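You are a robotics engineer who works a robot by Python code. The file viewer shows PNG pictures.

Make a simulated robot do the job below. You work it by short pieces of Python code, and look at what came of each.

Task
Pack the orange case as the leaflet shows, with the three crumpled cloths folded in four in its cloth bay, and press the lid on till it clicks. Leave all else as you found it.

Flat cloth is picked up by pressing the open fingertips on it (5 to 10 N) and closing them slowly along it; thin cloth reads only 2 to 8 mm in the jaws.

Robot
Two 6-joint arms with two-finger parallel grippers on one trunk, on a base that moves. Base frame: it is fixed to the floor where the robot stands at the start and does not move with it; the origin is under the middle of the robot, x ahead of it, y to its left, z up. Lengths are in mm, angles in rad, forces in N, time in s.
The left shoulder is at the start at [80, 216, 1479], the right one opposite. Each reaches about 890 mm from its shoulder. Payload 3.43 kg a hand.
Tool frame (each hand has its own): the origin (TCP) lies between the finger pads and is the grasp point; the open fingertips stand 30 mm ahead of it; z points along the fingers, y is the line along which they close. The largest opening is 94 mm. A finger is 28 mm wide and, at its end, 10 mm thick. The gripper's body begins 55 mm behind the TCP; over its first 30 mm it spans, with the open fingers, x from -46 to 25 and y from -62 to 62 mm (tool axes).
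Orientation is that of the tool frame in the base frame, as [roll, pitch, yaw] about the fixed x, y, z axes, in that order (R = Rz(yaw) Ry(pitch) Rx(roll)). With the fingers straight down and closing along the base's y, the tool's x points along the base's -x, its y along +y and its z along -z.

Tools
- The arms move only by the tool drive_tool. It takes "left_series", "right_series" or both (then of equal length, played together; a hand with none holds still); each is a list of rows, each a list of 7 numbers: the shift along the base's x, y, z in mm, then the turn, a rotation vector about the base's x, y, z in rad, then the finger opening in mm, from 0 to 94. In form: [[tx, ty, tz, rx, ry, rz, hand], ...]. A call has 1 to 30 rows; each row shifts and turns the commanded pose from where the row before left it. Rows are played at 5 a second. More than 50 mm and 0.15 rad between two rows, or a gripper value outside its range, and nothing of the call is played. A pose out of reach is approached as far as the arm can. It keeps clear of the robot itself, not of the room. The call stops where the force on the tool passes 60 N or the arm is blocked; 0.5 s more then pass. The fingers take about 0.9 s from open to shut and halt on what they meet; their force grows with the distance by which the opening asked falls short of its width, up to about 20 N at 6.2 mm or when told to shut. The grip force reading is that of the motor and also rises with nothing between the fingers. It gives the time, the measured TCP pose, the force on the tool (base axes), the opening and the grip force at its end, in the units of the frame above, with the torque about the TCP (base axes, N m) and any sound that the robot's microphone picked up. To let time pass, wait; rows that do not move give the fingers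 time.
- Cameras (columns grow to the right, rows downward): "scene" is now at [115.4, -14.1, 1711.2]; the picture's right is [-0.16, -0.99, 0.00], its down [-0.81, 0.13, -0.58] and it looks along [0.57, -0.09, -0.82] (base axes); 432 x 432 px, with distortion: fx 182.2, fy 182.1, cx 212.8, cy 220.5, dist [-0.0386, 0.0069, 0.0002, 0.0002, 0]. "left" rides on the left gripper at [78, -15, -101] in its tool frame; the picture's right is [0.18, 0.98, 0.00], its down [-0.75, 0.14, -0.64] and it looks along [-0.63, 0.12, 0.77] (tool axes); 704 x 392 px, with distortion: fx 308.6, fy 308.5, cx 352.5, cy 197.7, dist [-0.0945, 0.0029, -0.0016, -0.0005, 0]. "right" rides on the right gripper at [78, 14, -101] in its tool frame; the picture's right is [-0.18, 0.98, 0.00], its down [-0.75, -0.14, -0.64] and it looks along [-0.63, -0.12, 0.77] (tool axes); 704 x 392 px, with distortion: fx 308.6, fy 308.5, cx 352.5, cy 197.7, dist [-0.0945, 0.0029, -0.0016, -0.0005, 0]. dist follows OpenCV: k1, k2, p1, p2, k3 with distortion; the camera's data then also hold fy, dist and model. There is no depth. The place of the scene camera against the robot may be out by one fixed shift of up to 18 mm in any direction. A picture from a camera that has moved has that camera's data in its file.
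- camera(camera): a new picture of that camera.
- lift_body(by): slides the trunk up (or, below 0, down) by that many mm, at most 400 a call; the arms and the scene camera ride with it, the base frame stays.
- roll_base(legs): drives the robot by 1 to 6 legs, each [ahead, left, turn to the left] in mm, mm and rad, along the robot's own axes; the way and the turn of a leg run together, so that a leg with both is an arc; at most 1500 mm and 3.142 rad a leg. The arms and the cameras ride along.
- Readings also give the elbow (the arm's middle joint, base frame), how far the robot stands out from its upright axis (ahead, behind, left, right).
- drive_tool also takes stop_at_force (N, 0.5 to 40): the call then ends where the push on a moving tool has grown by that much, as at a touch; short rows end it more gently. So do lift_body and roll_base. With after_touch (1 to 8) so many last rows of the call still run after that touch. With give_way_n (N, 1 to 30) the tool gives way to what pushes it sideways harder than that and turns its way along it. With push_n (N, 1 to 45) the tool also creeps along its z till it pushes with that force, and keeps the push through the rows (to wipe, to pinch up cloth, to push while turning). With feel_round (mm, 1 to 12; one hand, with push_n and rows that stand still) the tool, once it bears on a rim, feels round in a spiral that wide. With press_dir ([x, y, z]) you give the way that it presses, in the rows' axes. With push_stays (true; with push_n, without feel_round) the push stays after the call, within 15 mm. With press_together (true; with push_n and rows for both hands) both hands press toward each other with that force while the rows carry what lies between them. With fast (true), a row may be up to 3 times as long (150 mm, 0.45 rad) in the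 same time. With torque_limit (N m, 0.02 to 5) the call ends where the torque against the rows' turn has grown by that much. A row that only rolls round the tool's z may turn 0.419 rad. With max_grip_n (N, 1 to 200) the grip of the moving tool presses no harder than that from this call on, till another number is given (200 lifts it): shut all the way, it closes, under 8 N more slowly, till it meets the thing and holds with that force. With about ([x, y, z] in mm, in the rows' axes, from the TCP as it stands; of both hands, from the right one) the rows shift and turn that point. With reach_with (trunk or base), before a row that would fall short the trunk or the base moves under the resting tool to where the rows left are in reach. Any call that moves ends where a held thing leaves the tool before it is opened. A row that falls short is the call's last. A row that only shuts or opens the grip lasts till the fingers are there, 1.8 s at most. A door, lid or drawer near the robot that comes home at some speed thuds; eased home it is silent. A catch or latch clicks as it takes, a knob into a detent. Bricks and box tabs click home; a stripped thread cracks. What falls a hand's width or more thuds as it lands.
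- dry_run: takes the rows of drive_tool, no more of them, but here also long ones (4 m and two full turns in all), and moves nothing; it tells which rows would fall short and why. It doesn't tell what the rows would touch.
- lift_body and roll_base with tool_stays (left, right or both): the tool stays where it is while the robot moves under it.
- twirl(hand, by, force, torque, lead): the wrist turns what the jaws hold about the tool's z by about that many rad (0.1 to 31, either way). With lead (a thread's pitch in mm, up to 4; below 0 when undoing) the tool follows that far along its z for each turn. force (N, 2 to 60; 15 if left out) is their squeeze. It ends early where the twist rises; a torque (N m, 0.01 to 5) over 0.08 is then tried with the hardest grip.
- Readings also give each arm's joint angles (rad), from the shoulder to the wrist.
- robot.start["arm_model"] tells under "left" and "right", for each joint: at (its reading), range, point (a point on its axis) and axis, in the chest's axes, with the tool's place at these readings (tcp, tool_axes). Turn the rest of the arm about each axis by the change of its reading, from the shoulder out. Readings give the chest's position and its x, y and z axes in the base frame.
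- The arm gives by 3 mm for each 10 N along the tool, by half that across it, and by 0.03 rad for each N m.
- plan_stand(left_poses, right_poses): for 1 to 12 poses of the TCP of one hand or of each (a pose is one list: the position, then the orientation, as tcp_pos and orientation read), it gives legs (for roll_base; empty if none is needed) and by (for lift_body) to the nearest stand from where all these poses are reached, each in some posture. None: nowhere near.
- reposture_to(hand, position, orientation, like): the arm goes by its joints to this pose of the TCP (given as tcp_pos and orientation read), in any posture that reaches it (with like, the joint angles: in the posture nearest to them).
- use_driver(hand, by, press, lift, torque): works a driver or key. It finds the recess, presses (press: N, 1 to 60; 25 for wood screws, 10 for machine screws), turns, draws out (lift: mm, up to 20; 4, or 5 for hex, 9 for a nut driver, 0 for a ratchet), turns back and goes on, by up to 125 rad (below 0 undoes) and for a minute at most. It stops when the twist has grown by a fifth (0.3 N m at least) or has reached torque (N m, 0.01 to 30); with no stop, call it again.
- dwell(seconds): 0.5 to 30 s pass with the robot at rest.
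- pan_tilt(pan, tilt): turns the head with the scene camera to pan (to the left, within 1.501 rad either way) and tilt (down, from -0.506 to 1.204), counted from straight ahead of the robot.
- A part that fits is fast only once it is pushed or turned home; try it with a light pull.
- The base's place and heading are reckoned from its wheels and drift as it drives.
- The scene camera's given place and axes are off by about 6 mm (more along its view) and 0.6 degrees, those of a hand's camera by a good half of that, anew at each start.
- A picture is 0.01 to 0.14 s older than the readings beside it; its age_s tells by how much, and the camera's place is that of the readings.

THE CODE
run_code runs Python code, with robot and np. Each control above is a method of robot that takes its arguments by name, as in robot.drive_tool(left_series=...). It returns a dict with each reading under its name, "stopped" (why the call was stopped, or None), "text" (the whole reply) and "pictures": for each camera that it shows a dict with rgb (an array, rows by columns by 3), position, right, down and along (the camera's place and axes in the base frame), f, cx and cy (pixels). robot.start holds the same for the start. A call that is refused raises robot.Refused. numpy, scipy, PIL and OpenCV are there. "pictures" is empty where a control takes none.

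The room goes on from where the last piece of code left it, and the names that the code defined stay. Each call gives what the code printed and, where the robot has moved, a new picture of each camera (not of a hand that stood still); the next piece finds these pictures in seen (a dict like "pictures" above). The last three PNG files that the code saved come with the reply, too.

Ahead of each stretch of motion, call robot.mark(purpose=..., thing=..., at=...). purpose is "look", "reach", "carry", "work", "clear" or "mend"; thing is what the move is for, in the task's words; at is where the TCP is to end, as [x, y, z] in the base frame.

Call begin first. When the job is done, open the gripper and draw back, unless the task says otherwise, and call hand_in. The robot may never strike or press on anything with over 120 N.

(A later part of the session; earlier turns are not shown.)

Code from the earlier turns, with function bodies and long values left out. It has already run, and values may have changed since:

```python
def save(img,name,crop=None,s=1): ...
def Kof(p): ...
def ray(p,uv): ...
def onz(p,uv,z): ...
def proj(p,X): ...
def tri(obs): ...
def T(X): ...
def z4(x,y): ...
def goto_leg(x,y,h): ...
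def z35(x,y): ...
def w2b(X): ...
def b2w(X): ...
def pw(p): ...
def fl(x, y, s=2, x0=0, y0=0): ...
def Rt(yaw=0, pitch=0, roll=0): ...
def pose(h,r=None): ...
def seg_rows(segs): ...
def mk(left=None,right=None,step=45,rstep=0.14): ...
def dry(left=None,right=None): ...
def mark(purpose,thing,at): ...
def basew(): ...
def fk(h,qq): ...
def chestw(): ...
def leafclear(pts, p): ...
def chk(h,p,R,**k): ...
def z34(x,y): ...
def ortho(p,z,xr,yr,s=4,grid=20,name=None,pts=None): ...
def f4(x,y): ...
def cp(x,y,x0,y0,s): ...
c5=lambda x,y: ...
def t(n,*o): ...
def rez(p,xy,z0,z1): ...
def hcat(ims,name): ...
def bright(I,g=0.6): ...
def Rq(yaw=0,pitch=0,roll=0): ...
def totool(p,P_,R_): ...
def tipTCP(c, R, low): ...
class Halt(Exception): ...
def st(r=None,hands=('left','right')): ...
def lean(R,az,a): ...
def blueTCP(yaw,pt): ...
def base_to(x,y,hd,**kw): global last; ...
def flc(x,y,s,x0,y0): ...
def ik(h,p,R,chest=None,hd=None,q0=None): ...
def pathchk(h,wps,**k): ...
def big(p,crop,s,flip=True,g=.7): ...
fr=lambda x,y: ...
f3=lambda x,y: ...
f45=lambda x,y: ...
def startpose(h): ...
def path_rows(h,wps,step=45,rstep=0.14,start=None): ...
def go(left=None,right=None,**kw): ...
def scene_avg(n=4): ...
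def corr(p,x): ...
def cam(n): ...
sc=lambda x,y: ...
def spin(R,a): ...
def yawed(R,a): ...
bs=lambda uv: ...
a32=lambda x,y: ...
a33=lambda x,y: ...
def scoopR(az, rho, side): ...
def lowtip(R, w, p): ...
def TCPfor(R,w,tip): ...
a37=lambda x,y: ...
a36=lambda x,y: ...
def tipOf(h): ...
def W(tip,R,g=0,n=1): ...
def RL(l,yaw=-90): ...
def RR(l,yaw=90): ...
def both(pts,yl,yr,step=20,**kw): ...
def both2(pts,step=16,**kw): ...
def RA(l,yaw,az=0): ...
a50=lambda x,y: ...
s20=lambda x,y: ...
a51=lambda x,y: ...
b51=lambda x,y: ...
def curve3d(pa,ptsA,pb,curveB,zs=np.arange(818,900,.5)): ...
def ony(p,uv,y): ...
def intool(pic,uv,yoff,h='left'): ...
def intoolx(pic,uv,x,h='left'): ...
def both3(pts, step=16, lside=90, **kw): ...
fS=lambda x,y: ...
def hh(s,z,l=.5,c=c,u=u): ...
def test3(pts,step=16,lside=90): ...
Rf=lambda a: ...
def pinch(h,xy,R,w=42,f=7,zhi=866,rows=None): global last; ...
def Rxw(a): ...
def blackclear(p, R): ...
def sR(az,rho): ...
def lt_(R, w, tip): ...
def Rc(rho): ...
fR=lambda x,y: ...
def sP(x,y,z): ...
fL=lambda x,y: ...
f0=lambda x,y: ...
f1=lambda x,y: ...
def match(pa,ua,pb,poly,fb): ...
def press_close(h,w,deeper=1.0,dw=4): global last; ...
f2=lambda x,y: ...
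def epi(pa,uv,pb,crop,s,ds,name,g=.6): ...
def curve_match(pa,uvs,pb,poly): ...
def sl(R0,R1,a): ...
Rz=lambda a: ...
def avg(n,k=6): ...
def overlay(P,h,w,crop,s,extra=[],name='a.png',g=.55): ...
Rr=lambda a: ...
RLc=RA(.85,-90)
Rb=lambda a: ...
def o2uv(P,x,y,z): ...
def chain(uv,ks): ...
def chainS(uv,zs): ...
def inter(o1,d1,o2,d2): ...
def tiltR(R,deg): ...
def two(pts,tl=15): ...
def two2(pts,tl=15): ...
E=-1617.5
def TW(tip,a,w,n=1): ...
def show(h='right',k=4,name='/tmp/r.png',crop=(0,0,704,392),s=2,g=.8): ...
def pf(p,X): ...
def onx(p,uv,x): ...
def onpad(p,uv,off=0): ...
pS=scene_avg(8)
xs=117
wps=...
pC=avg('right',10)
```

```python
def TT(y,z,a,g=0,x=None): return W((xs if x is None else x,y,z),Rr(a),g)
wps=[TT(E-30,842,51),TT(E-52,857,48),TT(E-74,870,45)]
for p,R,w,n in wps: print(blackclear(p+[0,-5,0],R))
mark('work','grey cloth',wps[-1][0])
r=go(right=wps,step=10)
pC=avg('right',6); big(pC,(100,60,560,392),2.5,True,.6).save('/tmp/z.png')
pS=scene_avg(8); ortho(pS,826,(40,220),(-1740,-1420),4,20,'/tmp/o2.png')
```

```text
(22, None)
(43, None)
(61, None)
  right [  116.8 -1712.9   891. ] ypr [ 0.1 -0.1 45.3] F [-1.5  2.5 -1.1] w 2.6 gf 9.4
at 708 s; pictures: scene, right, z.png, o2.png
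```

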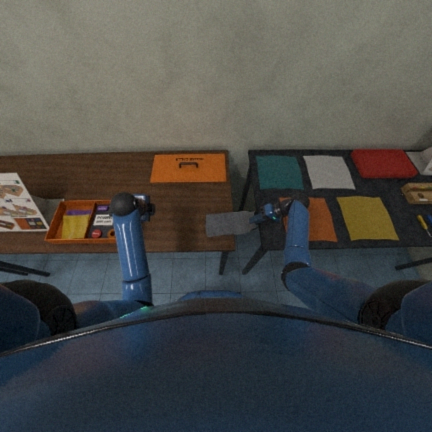

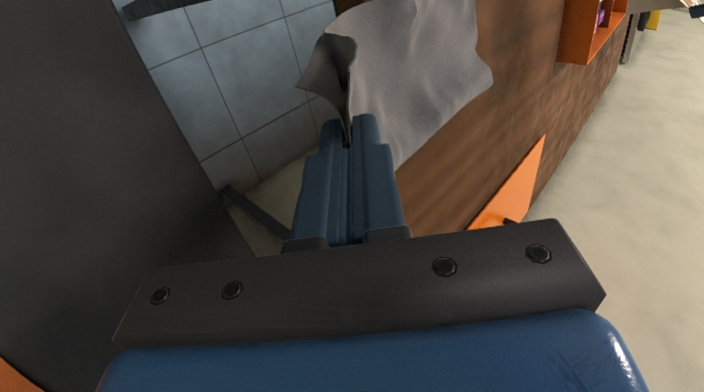

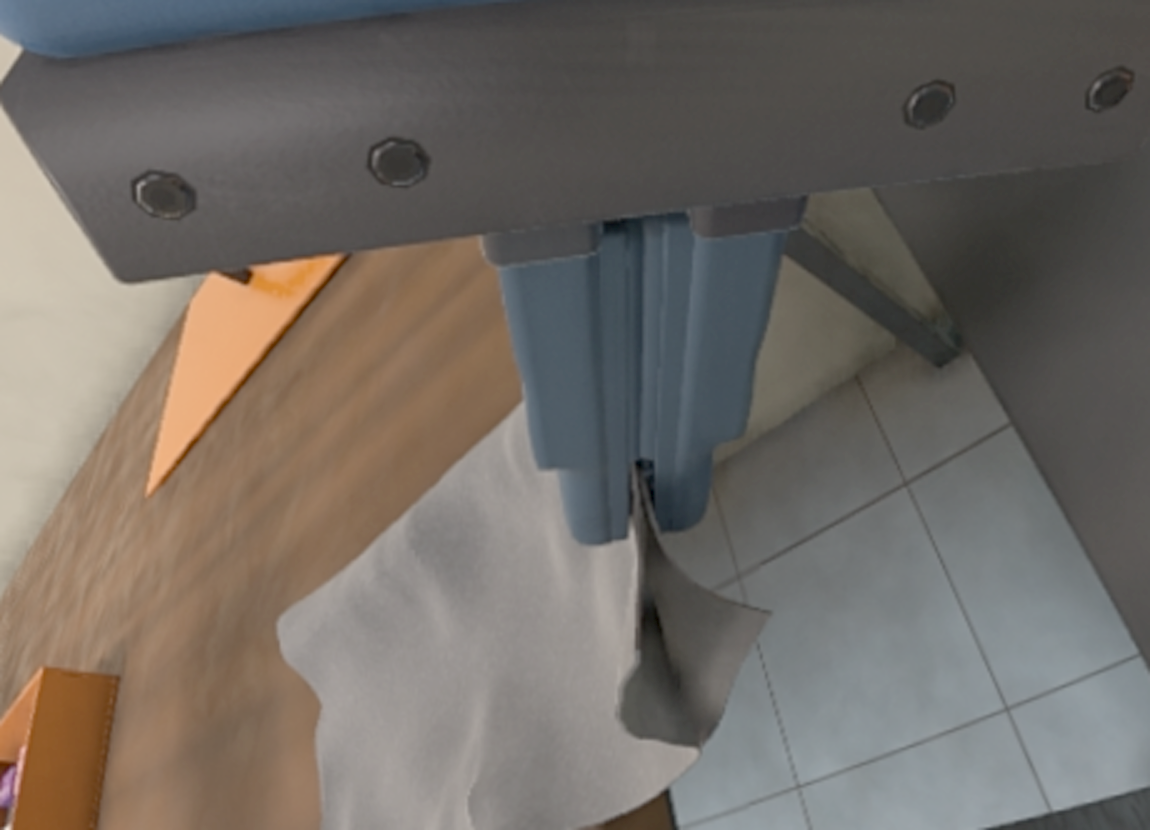

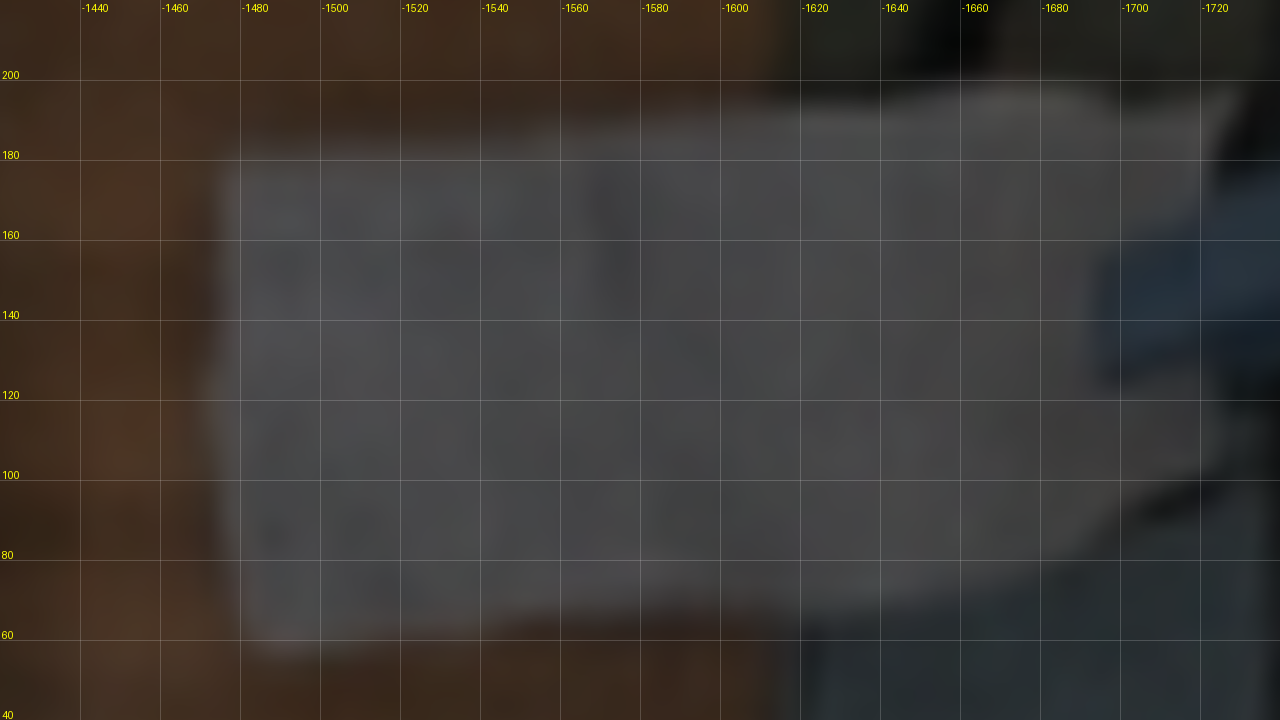

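```python
def TY(x,y,z,a,yaw=0,g=0): return W((x,y,z),Rz(yaw)@Rr(a),g)
wps=[TY(118,E-92,880,43),TY(119,E-108,890,40),TY(118,E-76,920,22,1),TY(115,E-30,932,-2,3),TY(112,E+15,920,-22,4),TY(110,E+50,889,-38,6)]
w2=[TY(109,E+72,862,-45,6),TY(108,E+82,845,-46,6)]
pathchk('right',wps+w2)
print(pose('left')[0])
```

```text
right [  118.  -1730.    901.9] maxerr 0.0 leaf 1016 elbowz 1095 [0.32, 0.23, 0.0, 1.32, 0.72, -1.78, -0.26]
right [  119.  -1744.8   913. ] maxerr 0.0 leaf 1031 elbowz 1095 [0.33, 0.24, 0.0, 1.37, 0.67, -1.82, -0.24]
right [  118.2 -1704.7   947.8] maxerr 0.0 leaf 991 elbowz 1089 [0.11, 0.18, 0.0, 1.66, 0.4, -1.87, -0.03]
right [  114.9 -1646.5   962. ] maxerr 0.0 leaf 934 elbowz 1088 [-0.23, 0.2, 0.0, 1.73, -0.04, -1.93, 0.15]
right [  111.2 -1591.3   947.8] maxerr 0.0 leaf 815 elbowz 1093 [-0.5, 0.28, 0.0, 1.52, -0.38, -1.94, 0.31]
right [  108.1 -1549.1   912.6] maxerr 0.0 leaf 722 elbowz 1106 [-0.68, 0.41, 0.0, 1.13, -0.58, -1.88, 0.48]
right [  106.8 -1524.4   883.2] maxerr 0.0 leaf 676 elbowz 1153 [-0.75, 0.57, 0.0, 0.72, -0.62, -1.77, 0.66]
right [  105.7 -1514.    865.8] maxerr 0.0 leaf 661 elbowz 1187 [-0.77, 0.71, 0.0, 0.39, -0.61, -1.64, 0.78]
[  104.3 -1255.4  1017. ]
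at 708 s; pictures: none, as the robot has not moved
```

```python
for w_ in (wps[-2],wps[-1],w2[-1]):
    e,q,pts=ik('right',w_[0],w_[1]); print(np.round(pts).tolist())
b=basew(); Lw=W((b[0]+537,b[1]+236,1200),RLc,20); print(Lw)
e,q,pts=ik('left',Lw[0],Lw[1]); print(e,np.round(pts).tolist())
```

```text
[[-295.0, -1729.0, 1541.0], [-295.0, -1729.0, 1439.0], [-268.0, -1715.0, 1334.0], [-174.0, -1664.0, 1101.0], [-80.0, -1614.0, 1088.0], [106.0, -1515.0, 1138.0], [108.0, -1541.0, 1073.0]]
[[-295.0, -1729.0, 1541.0], [-295.0, -1729.0, 1439.0], [-261.0, -1702.0, 1339.0], [-154.0, -1619.0, 1121.0], [-75.0, -1557.0, 1081.0], [95.0, -1424.0, 1074.0], [99.0, -1466.0, 1019.0]]
[[-295.0, -1729.0, 1541.0], [-295.0, -1729.0, 1439.0], [-244.0, -1681.0, 1356.0], [-103.0, -1549.0, 1187.0], [-50.0, -1499.0, 1107.0], [90.0, -1367.0, 1008.0], [96.0, -1417.0, 960.0]]
(array([  143. , -1275.1,  1219.8]), array([[-0. ,  0.7,  0.8],
       [ 1. ,  0. ,  0. ],
       [-0. ,  0.8, -0.7]]), 20, 1)
4.837382541696538e-13 [[-289.0, -1298.0, 1541.0], [-289.0, -1298.0, 1439.0], [-270.0, -1296.0, 1332.0], [-188.0, -1289.0, 1089.0], [-109.0, -1283.0, 1163.0], [-11.0, -1275.0, 1355.0], [42.0, -1275.0, 1309.0]]
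at 708 s; pictures: none, as the robot has not moved
```

```python
mark('work','grey cloth',wps[-1][0])
r=go(left=[Lw],right=wps,step=20)
pC=avg('right',6); big(pC,(0,0,704,392),2,True,.7).save('/tmp/z.png')
pS=scene_avg(8); ortho(pS,826,(40,220),(-1700,-1420),4,20,'/tmp/o2.png')
```

```text
left [  142.3 -1275.2  1219. ] ypr [-90.   -0.1  48.5] F [-1.5  2.1  0.6] w 19.8 gf 0.1
  right [  108.5 -1548.9   912.9] ypr [  6.3  -0.  -38.5] F [ 1.1 -1.3  0.1] w 2.6 gf 9.9
at 712 s; pictures: scene, right, left, z.png, o2.png
```

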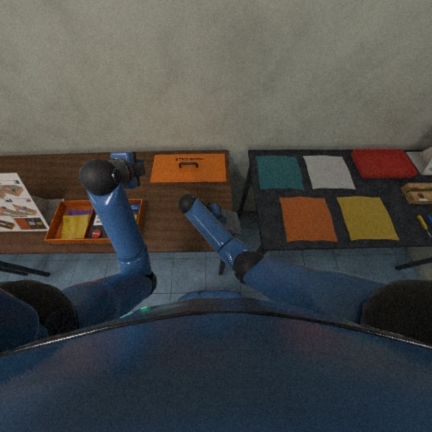

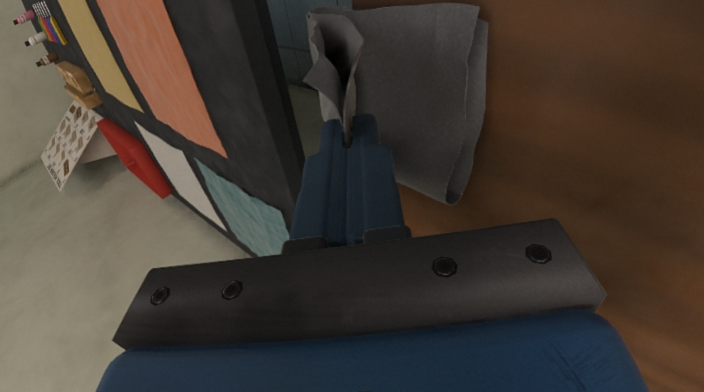

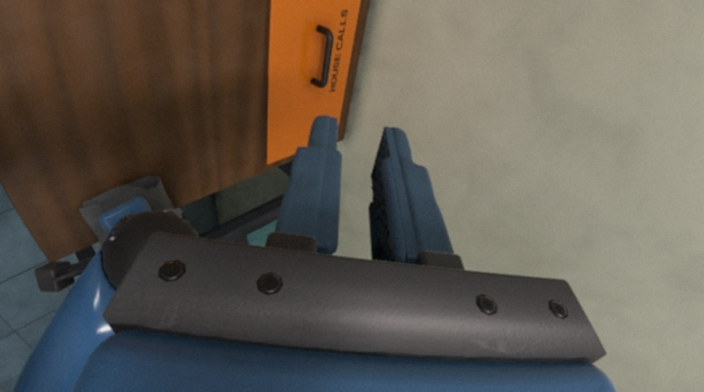

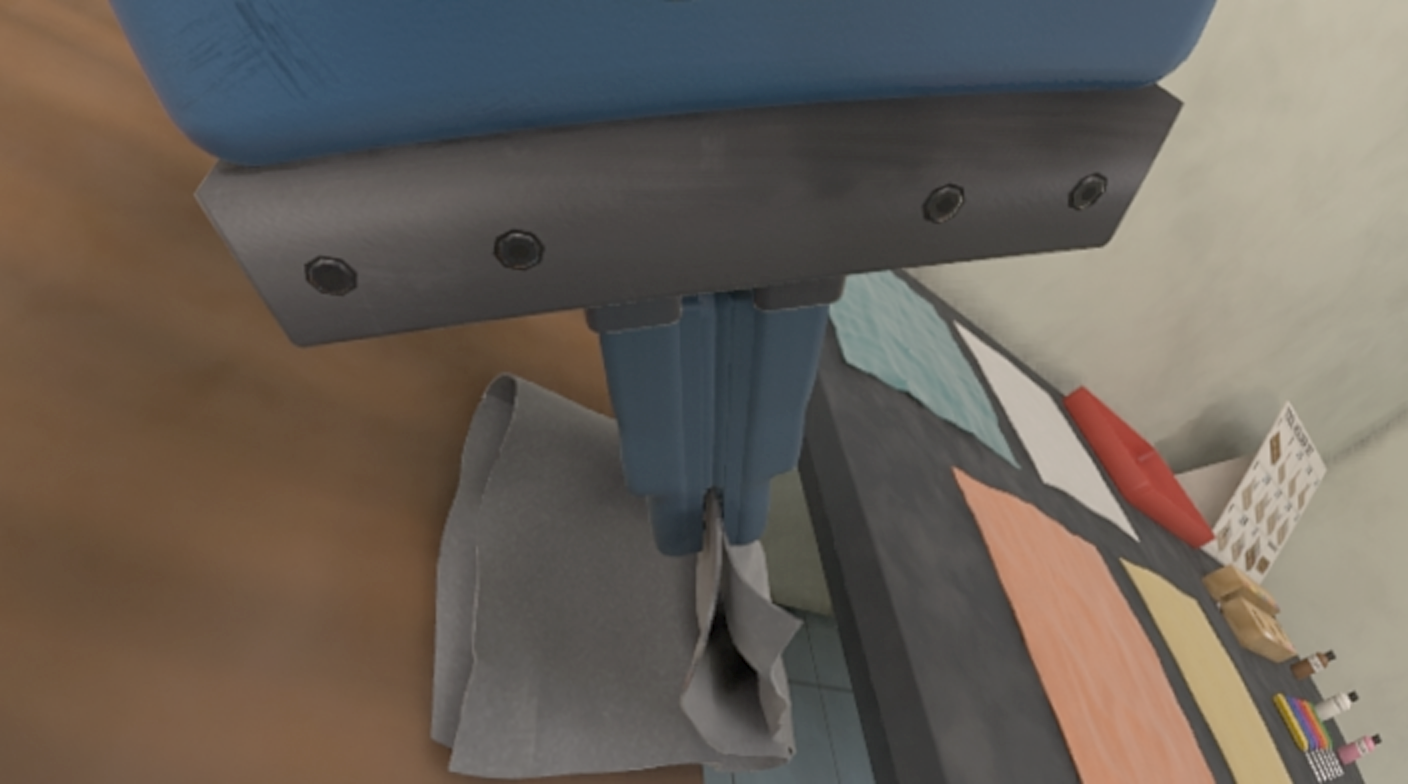

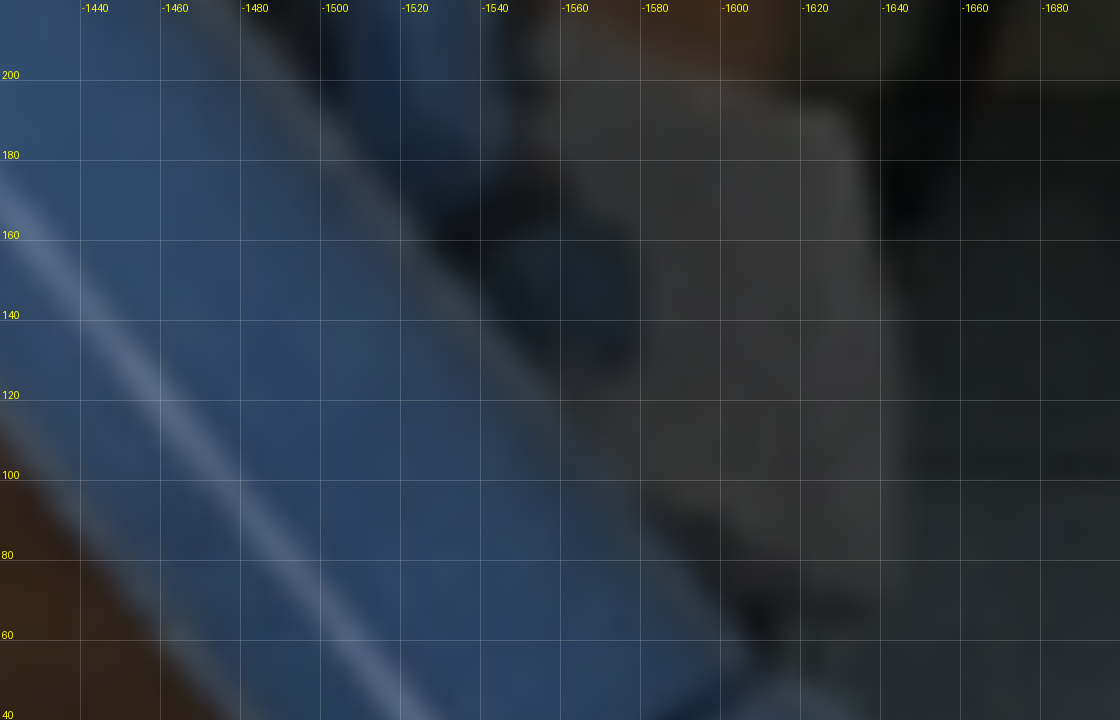

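```python
for nm,pts,z in (('bot',[(432,735),(437,570),(450,500),(462,440),(490,385)],823),('top',[(450,770),(475,650),(482,500),(515,385)],828),('near',[(540,778),(650,770),(700,764)],826),('far',[(515,376),(612,418)],828),('edge',[(703,775)],821)):
    print(nm,[np.round(onz(pC,fl(a,b),z)).ravel().tolist() for a,b in pts])
```

```text
bot [[67.0, -1533.0, 823.0], [109.0, -1527.0, 823.0], [131.0, -1527.0, 823.0], [154.0, -1527.0, 823.0], [182.0, -1532.0, 823.0]]
top [[59.0, -1536.0, 828.0], [87.0, -1539.0, 828.0], [131.0, -1535.0, 828.0], [182.0, -1539.0, 828.0]]
near [[59.0, -1560.0, 826.0], [63.0, -1593.0, 826.0], [65.0, -1610.0, 826.0]]
far [[186.0, -1539.0, 828.0], [185.0, -1580.0, 828.0]]
edge [[64.0, -1615.0, 821.0]]
at 712 s; pictures: none, as the robot has not moved
```

```python
w2=[TY(109,E+64,864,-45,5),TY(108,E+73,845,-46,4)]
mark('work','grey cloth',w2[-1][0])
r=go(right=w2,step=10)
pC=avg('right',6); big(pC,(0,0,704,392),2,True,.7).save('/tmp/z.png')
pl=avg('left',8); big(pl,(40,150,240,300),6,False,.7).save('/tmp/l.png')
```

```text
right [  106.6 -1523.1   865.3] ypr [  4.   -0.1 -45.8] F [ 0.8 -0.6  0.9] w 2.6 gf 9.4
at 713 s; pictures: scene, right, z.png, l.png
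```

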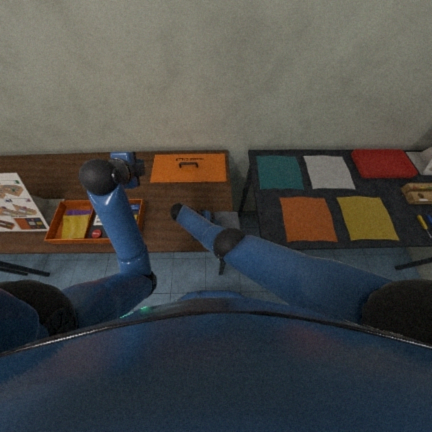

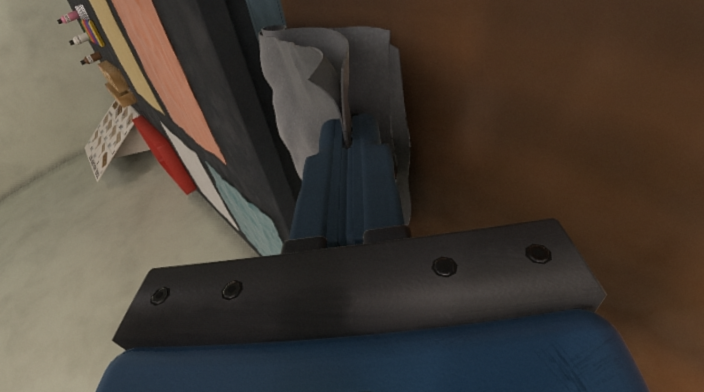

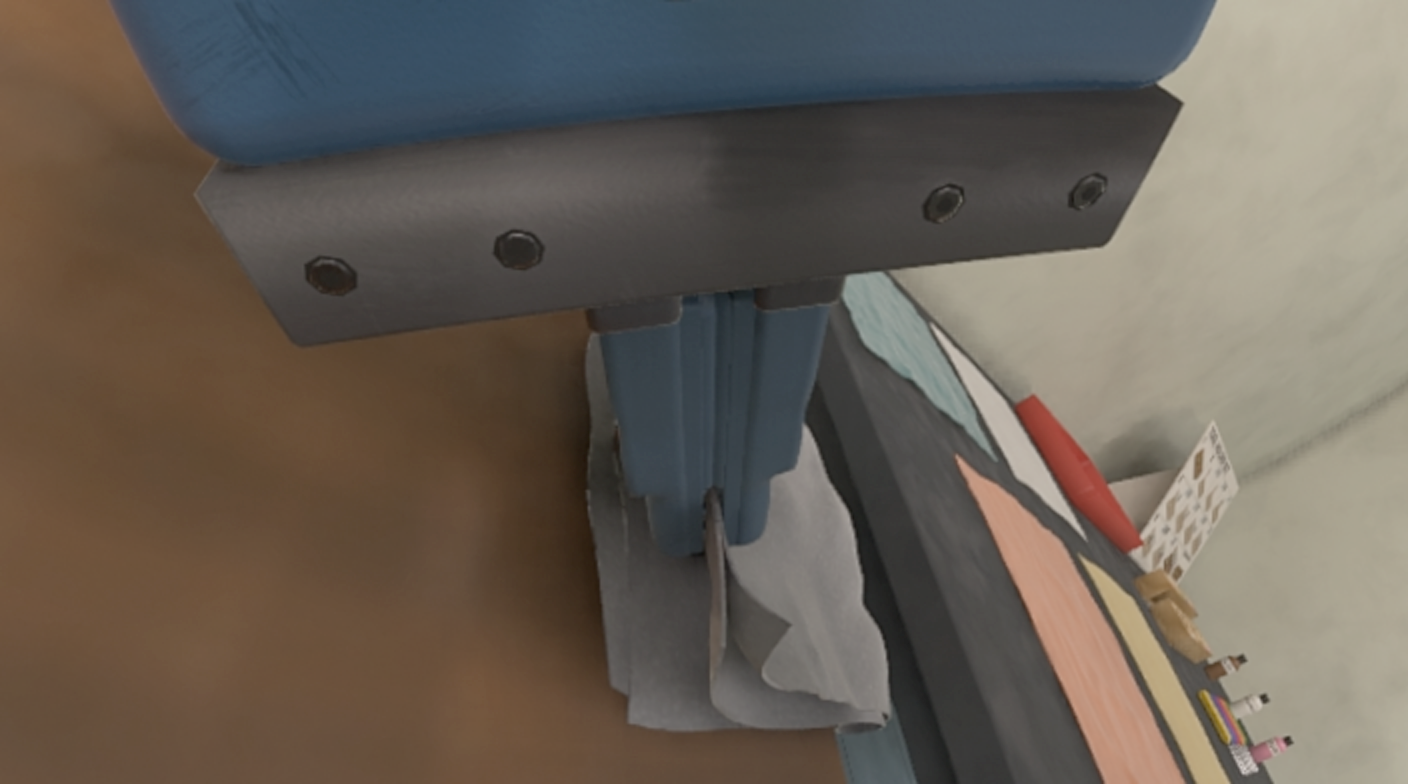

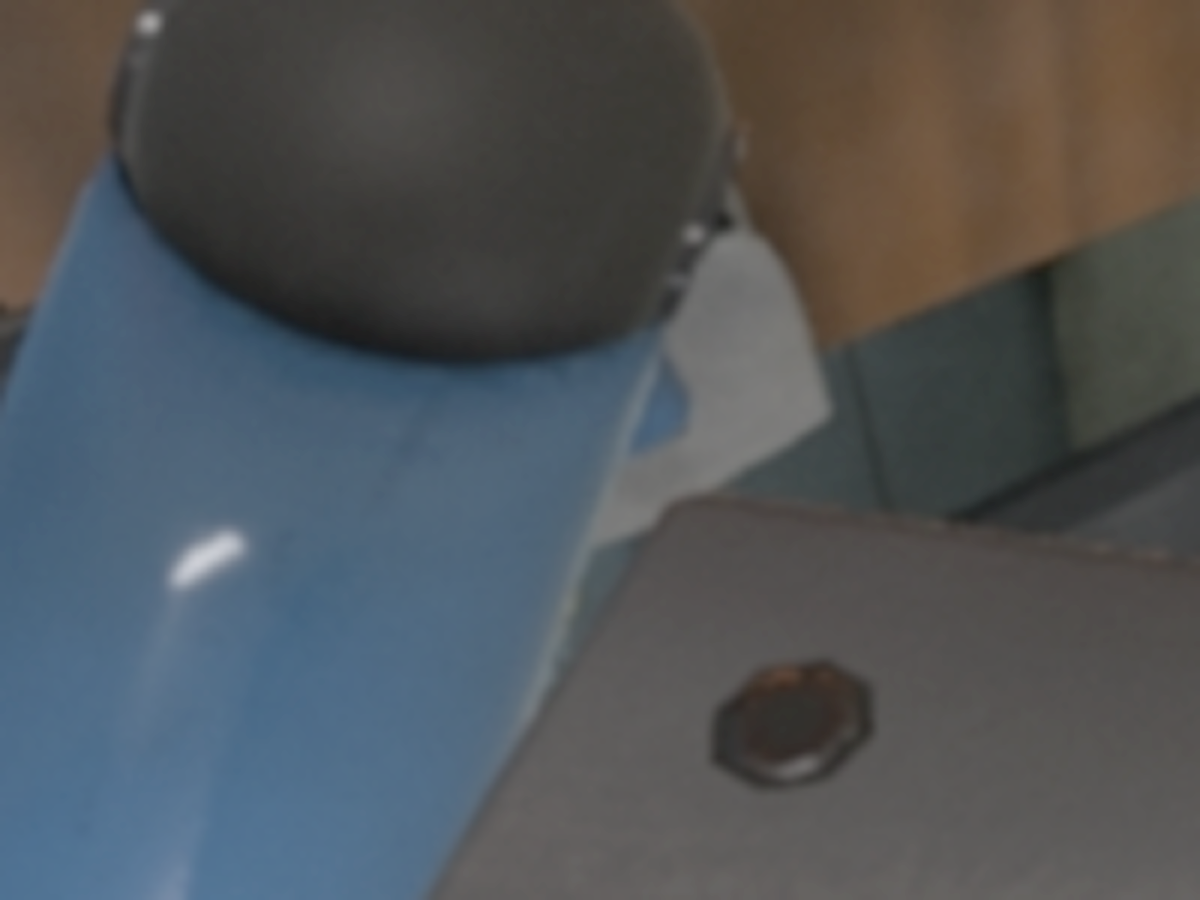

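```python
pC=avg('right',12); big(pC,(280,220,470,390),6,True,.6).save('/tmp/z.png')
for nm,pts,z in (('bot',[(612,685),(590,500),(588,350)],823),('top',[(630,723),(628,550)],828),('edge',[(835,730)],821),('spine',[(888,715),(862,590),(805,425)],828)):
    print(nm,[np.round(onz(pC,fl(a,b),z)).ravel().tolist() for a,b in pts])
for nm,(a,b) in dict(c=(792,625),c2=(765,678),inner=(715,675),inner2=(715,700)).items(): print(nm,[np.round(onx(pC,fl(a,b),x)).tolist() for x in (58,62,66,70,75,80)])
```

```text
bot [[66.0, -1531.0, 823.0], [110.0, -1526.0, 823.0], [163.0, -1527.0, 823.0]]
top [[57.0, -1531.0, 828.0], [96.0, -1533.0, 828.0]]
edge [[63.0, -1614.0, 821.0]]
spine [[67.0, -1635.0, 828.0], [111.0, -1644.0, 828.0], [186.0, -1640.0, 828.0]]
c [[58.0, -1523.0, 875.0], [62.0, -1532.0, 869.0], [66.0, -1541.0, 862.0], [70.0, -1551.0, 856.0], [75.0, -1562.0, 849.0], [80.0, -1574.0, 841.0]]
c2 [[58.0, -1539.0, 856.0], [62.0, -1550.0, 848.0], [66.0, -1561.0, 840.0], [70.0, -1572.0, 831.0], [75.0, -1586.0, 821.0], [80.0, -1599.0, 811.0]]
inner [[58.0, -1528.0, 854.0], [62.0, -1538.0, 845.0], [66.0, -1548.0, 837.0], [70.0, -1557.0, 828.0], [75.0, -1570.0, 817.0], [80.0, -1582.0, 807.0]]
inner2 [[58.0, -1539.0, 843.0], [62.0, -1550.0, 834.0], [66.0, -1561.0, 824.0], [70.0, -1572.0, 814.0], [75.0, -1586.0, 802.0], [80.0, -1600.0, 790.0]]
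at 713 s; pictures: z.png
```

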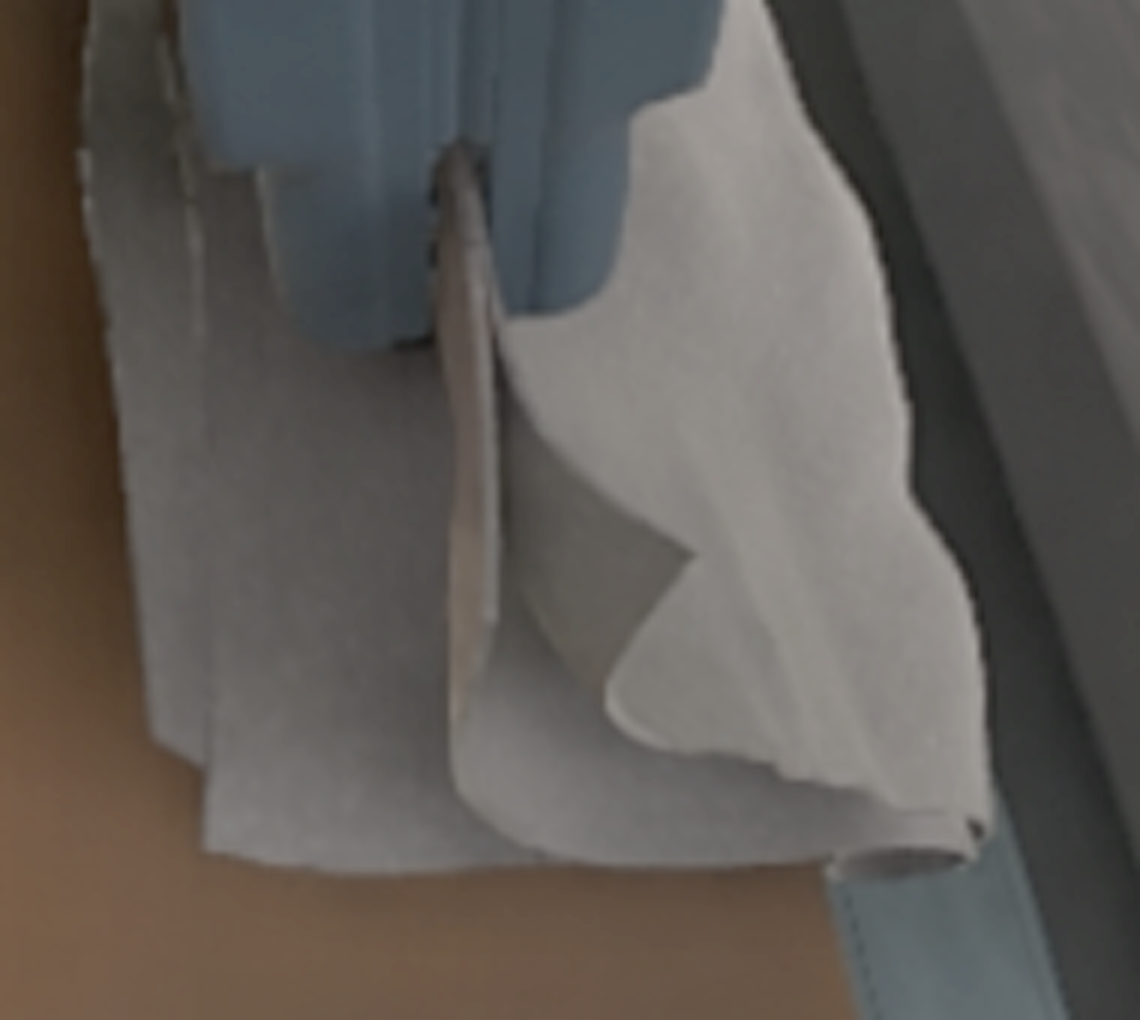

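```python
y0=E+73
wps=[TY(108,y0,845,-43,4,12),TY(108,y0+1,845,-42,4,12),TY(108,y0+6,847,-36,4,12),TY(108,y0+20,858,-28,3,12),TY(110,y0+22,880,-20,2,12),TY(113,y0+5,908,-8,1,20)]
pathchk('right',wps)
mark('clear','grey cloth',wps[-1][0])
r=go(right=wps,step=10)
pC=avg('right',6); big(pC,(0,0,704,392),2,True,.7).save('/tmp/z.png')
pl=avg('left',8); big(pl,(40,150,240,300),6,False,.7).save('/tmp/l.png')
```

```text
right [  106.6 -1524.1   866.9] maxerr 0.0 leaf 678 elbowz 1160 [-0.73, 0.6, 0.0, 0.62, -0.58, -1.71, 0.71]
right [  106.6 -1523.5   867.3] maxerr 0.0 leaf 680 elbowz 1157 [-0.73, 0.58, 0.0, 0.66, -0.57, -1.71, 0.7]
right [  106.8 -1520.9   871.3] maxerr 0.0 leaf 695 elbowz 1140 [-0.71, 0.51, 0.0, 0.85, -0.5, -1.74, 0.64]
right [  107.3 -1510.4   884.5] maxerr 0.0 leaf 703 elbowz 1129 [-0.68, 0.45, 0.0, 1.03, -0.4, -1.77, 0.59]
right [  109.6 -1512.2   908.2] maxerr 0.0 leaf 725 elbowz 1119 [-0.63, 0.4, 0.0, 1.24, -0.3, -1.82, 0.54]
right [  112.9 -1535.3   937.7] maxerr 0.0 leaf 773 elbowz 1105 [-0.51, 0.31, 0.0, 1.49, -0.13, -1.86, 0.45]
  right [  113.  -1535.7   938.4] ypr [ 1.1 -0.1 -8. ] F [-1.   1.6 -0.4] w 19.6 gf 0.1
at 716 s; pictures: scene, right, z.png, l.png
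```

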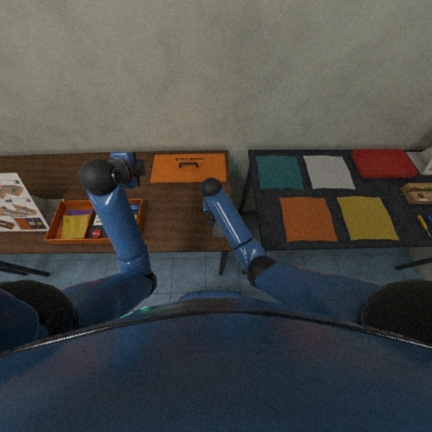

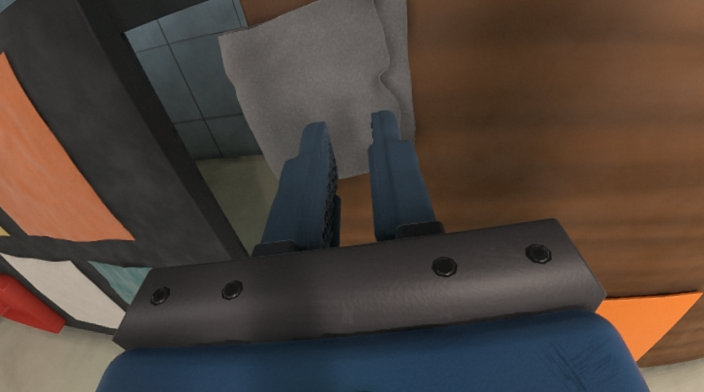

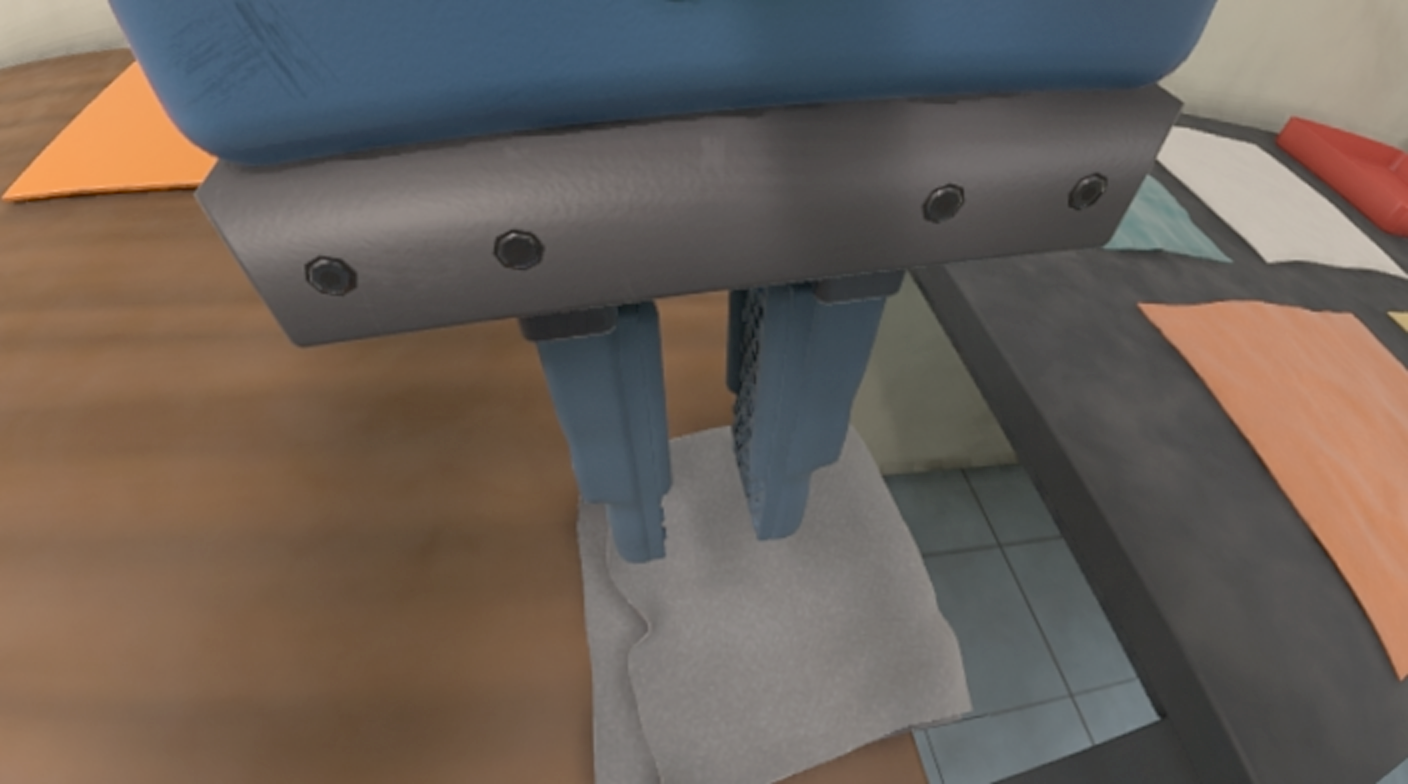

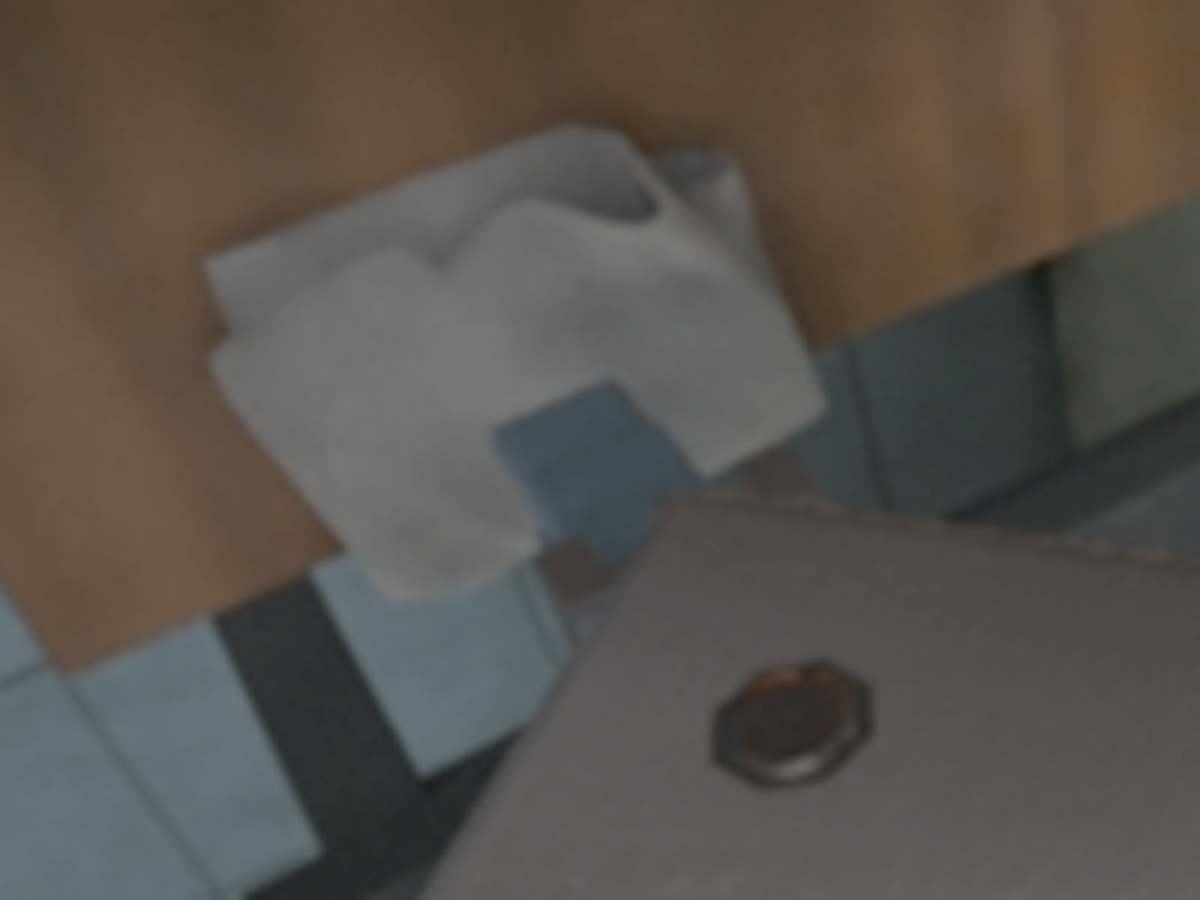

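```python
ortho(pC,829,(30,220),(-1680,-1480),5,20,'/tmp/o1.png'); ortho(pl,833,(30,220),(-1680,-1480),5,20,'/tmp/o2.png')
for nm,pts,z in (('inner',[(594,780),(585,600),(578,510)],828),('outer',[(660,780),(630,660),(610,560)],835),('edge',[(912,732),(925,780)],821),('spine',[(970,710),(935,600),(852,430)],826)):
    print(nm,[np.round(onz(pC,fl(a,b),z)).ravel().tolist() for a,b in pts])
```

```text
inner [[65.0, -1510.0, 828.0], [120.0, -1511.0, 828.0], [156.0, -1510.0, 828.0]]
outer [[61.0, -1529.0, 835.0], [96.0, -1524.0, 835.0], [131.0, -1520.0, 835.0]]
edge [[63.0, -1616.0, 821.0], [48.0, -1615.0, 821.0]]
spine [[66.0, -1637.0, 826.0], [105.0, -1640.0, 826.0], [187.0, -1633.0, 826.0]]
at 716 s; pictures: o1.png, o2.png
```

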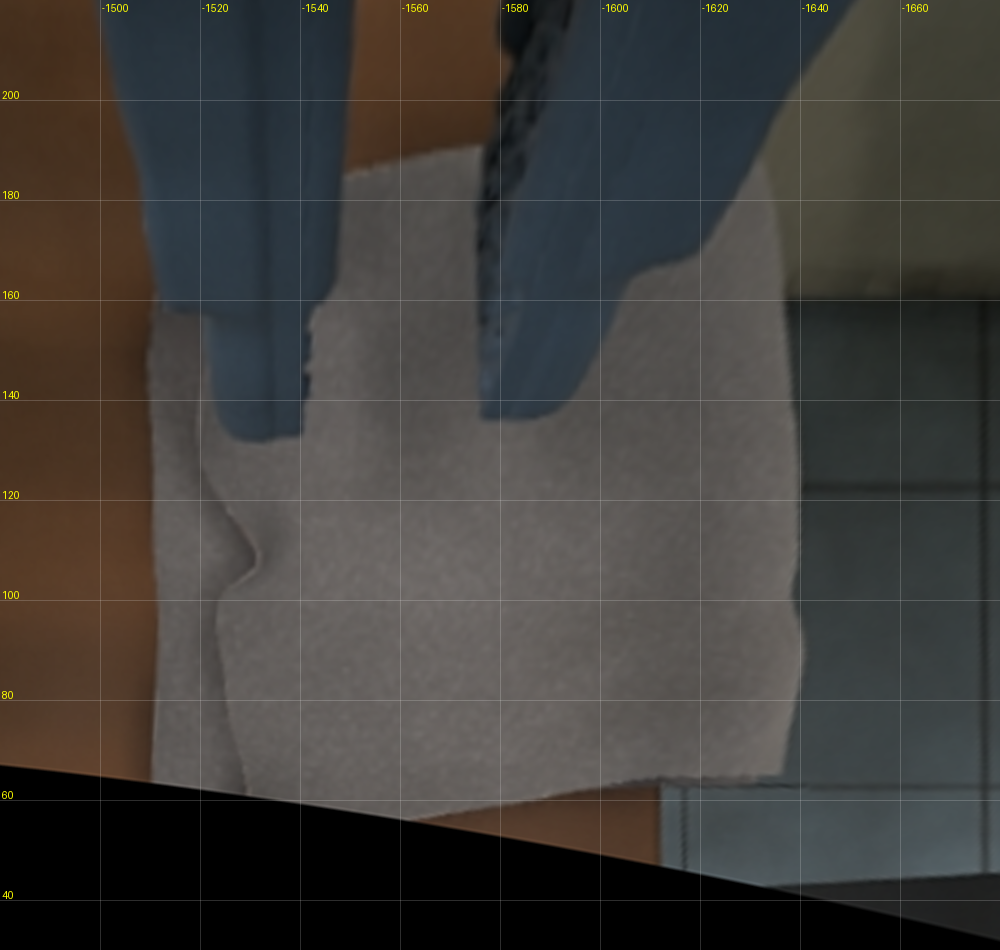

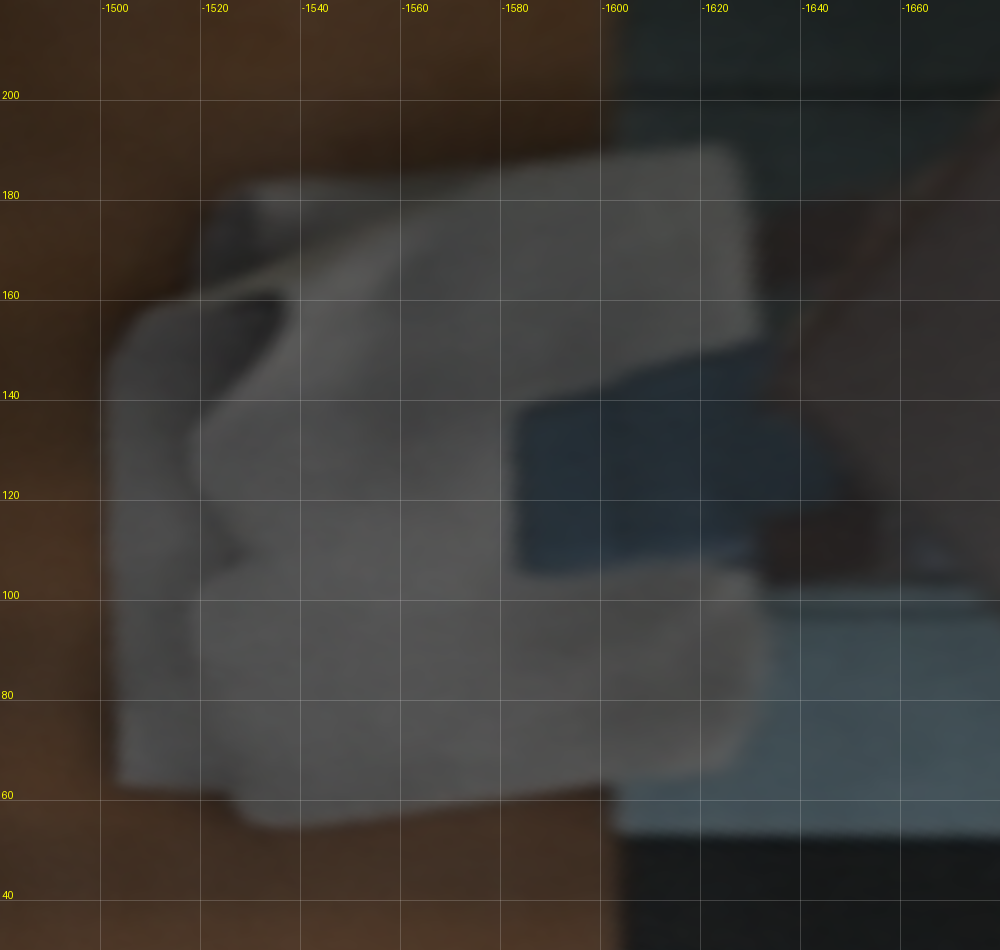

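```python
xs=126; E=-1617
wps=[TY(120,E-5,912,22,0,60),TW((xs,E-45,862),42,84),TW((xs,E-48,830),48,84)]
for p,R,w,n in wps: print(blackclear(p+[0,-5,0],R))
mark('reach','grey cloth',wps[-1][0])
r=go(right=wps,step=25)
pD=avg('right',6); big(pD,(0,0,704,392),2,True,.7).save('/tmp/z.png')
pS=scene_avg(8); ortho(pS,830,(30,220),(-1680,-1480),5,20,'/tmp/o2.png')
```

```text
(217, 192)
(94, None)
(47, None)
  right [  126.4 -1658.9   881. ] ypr [-0.3 -0.1 48.2] F [-2.7  2.5  0.9] w 83.6 gf 0.1
at 718 s; pictures: scene, right, z.png, o2.png
```

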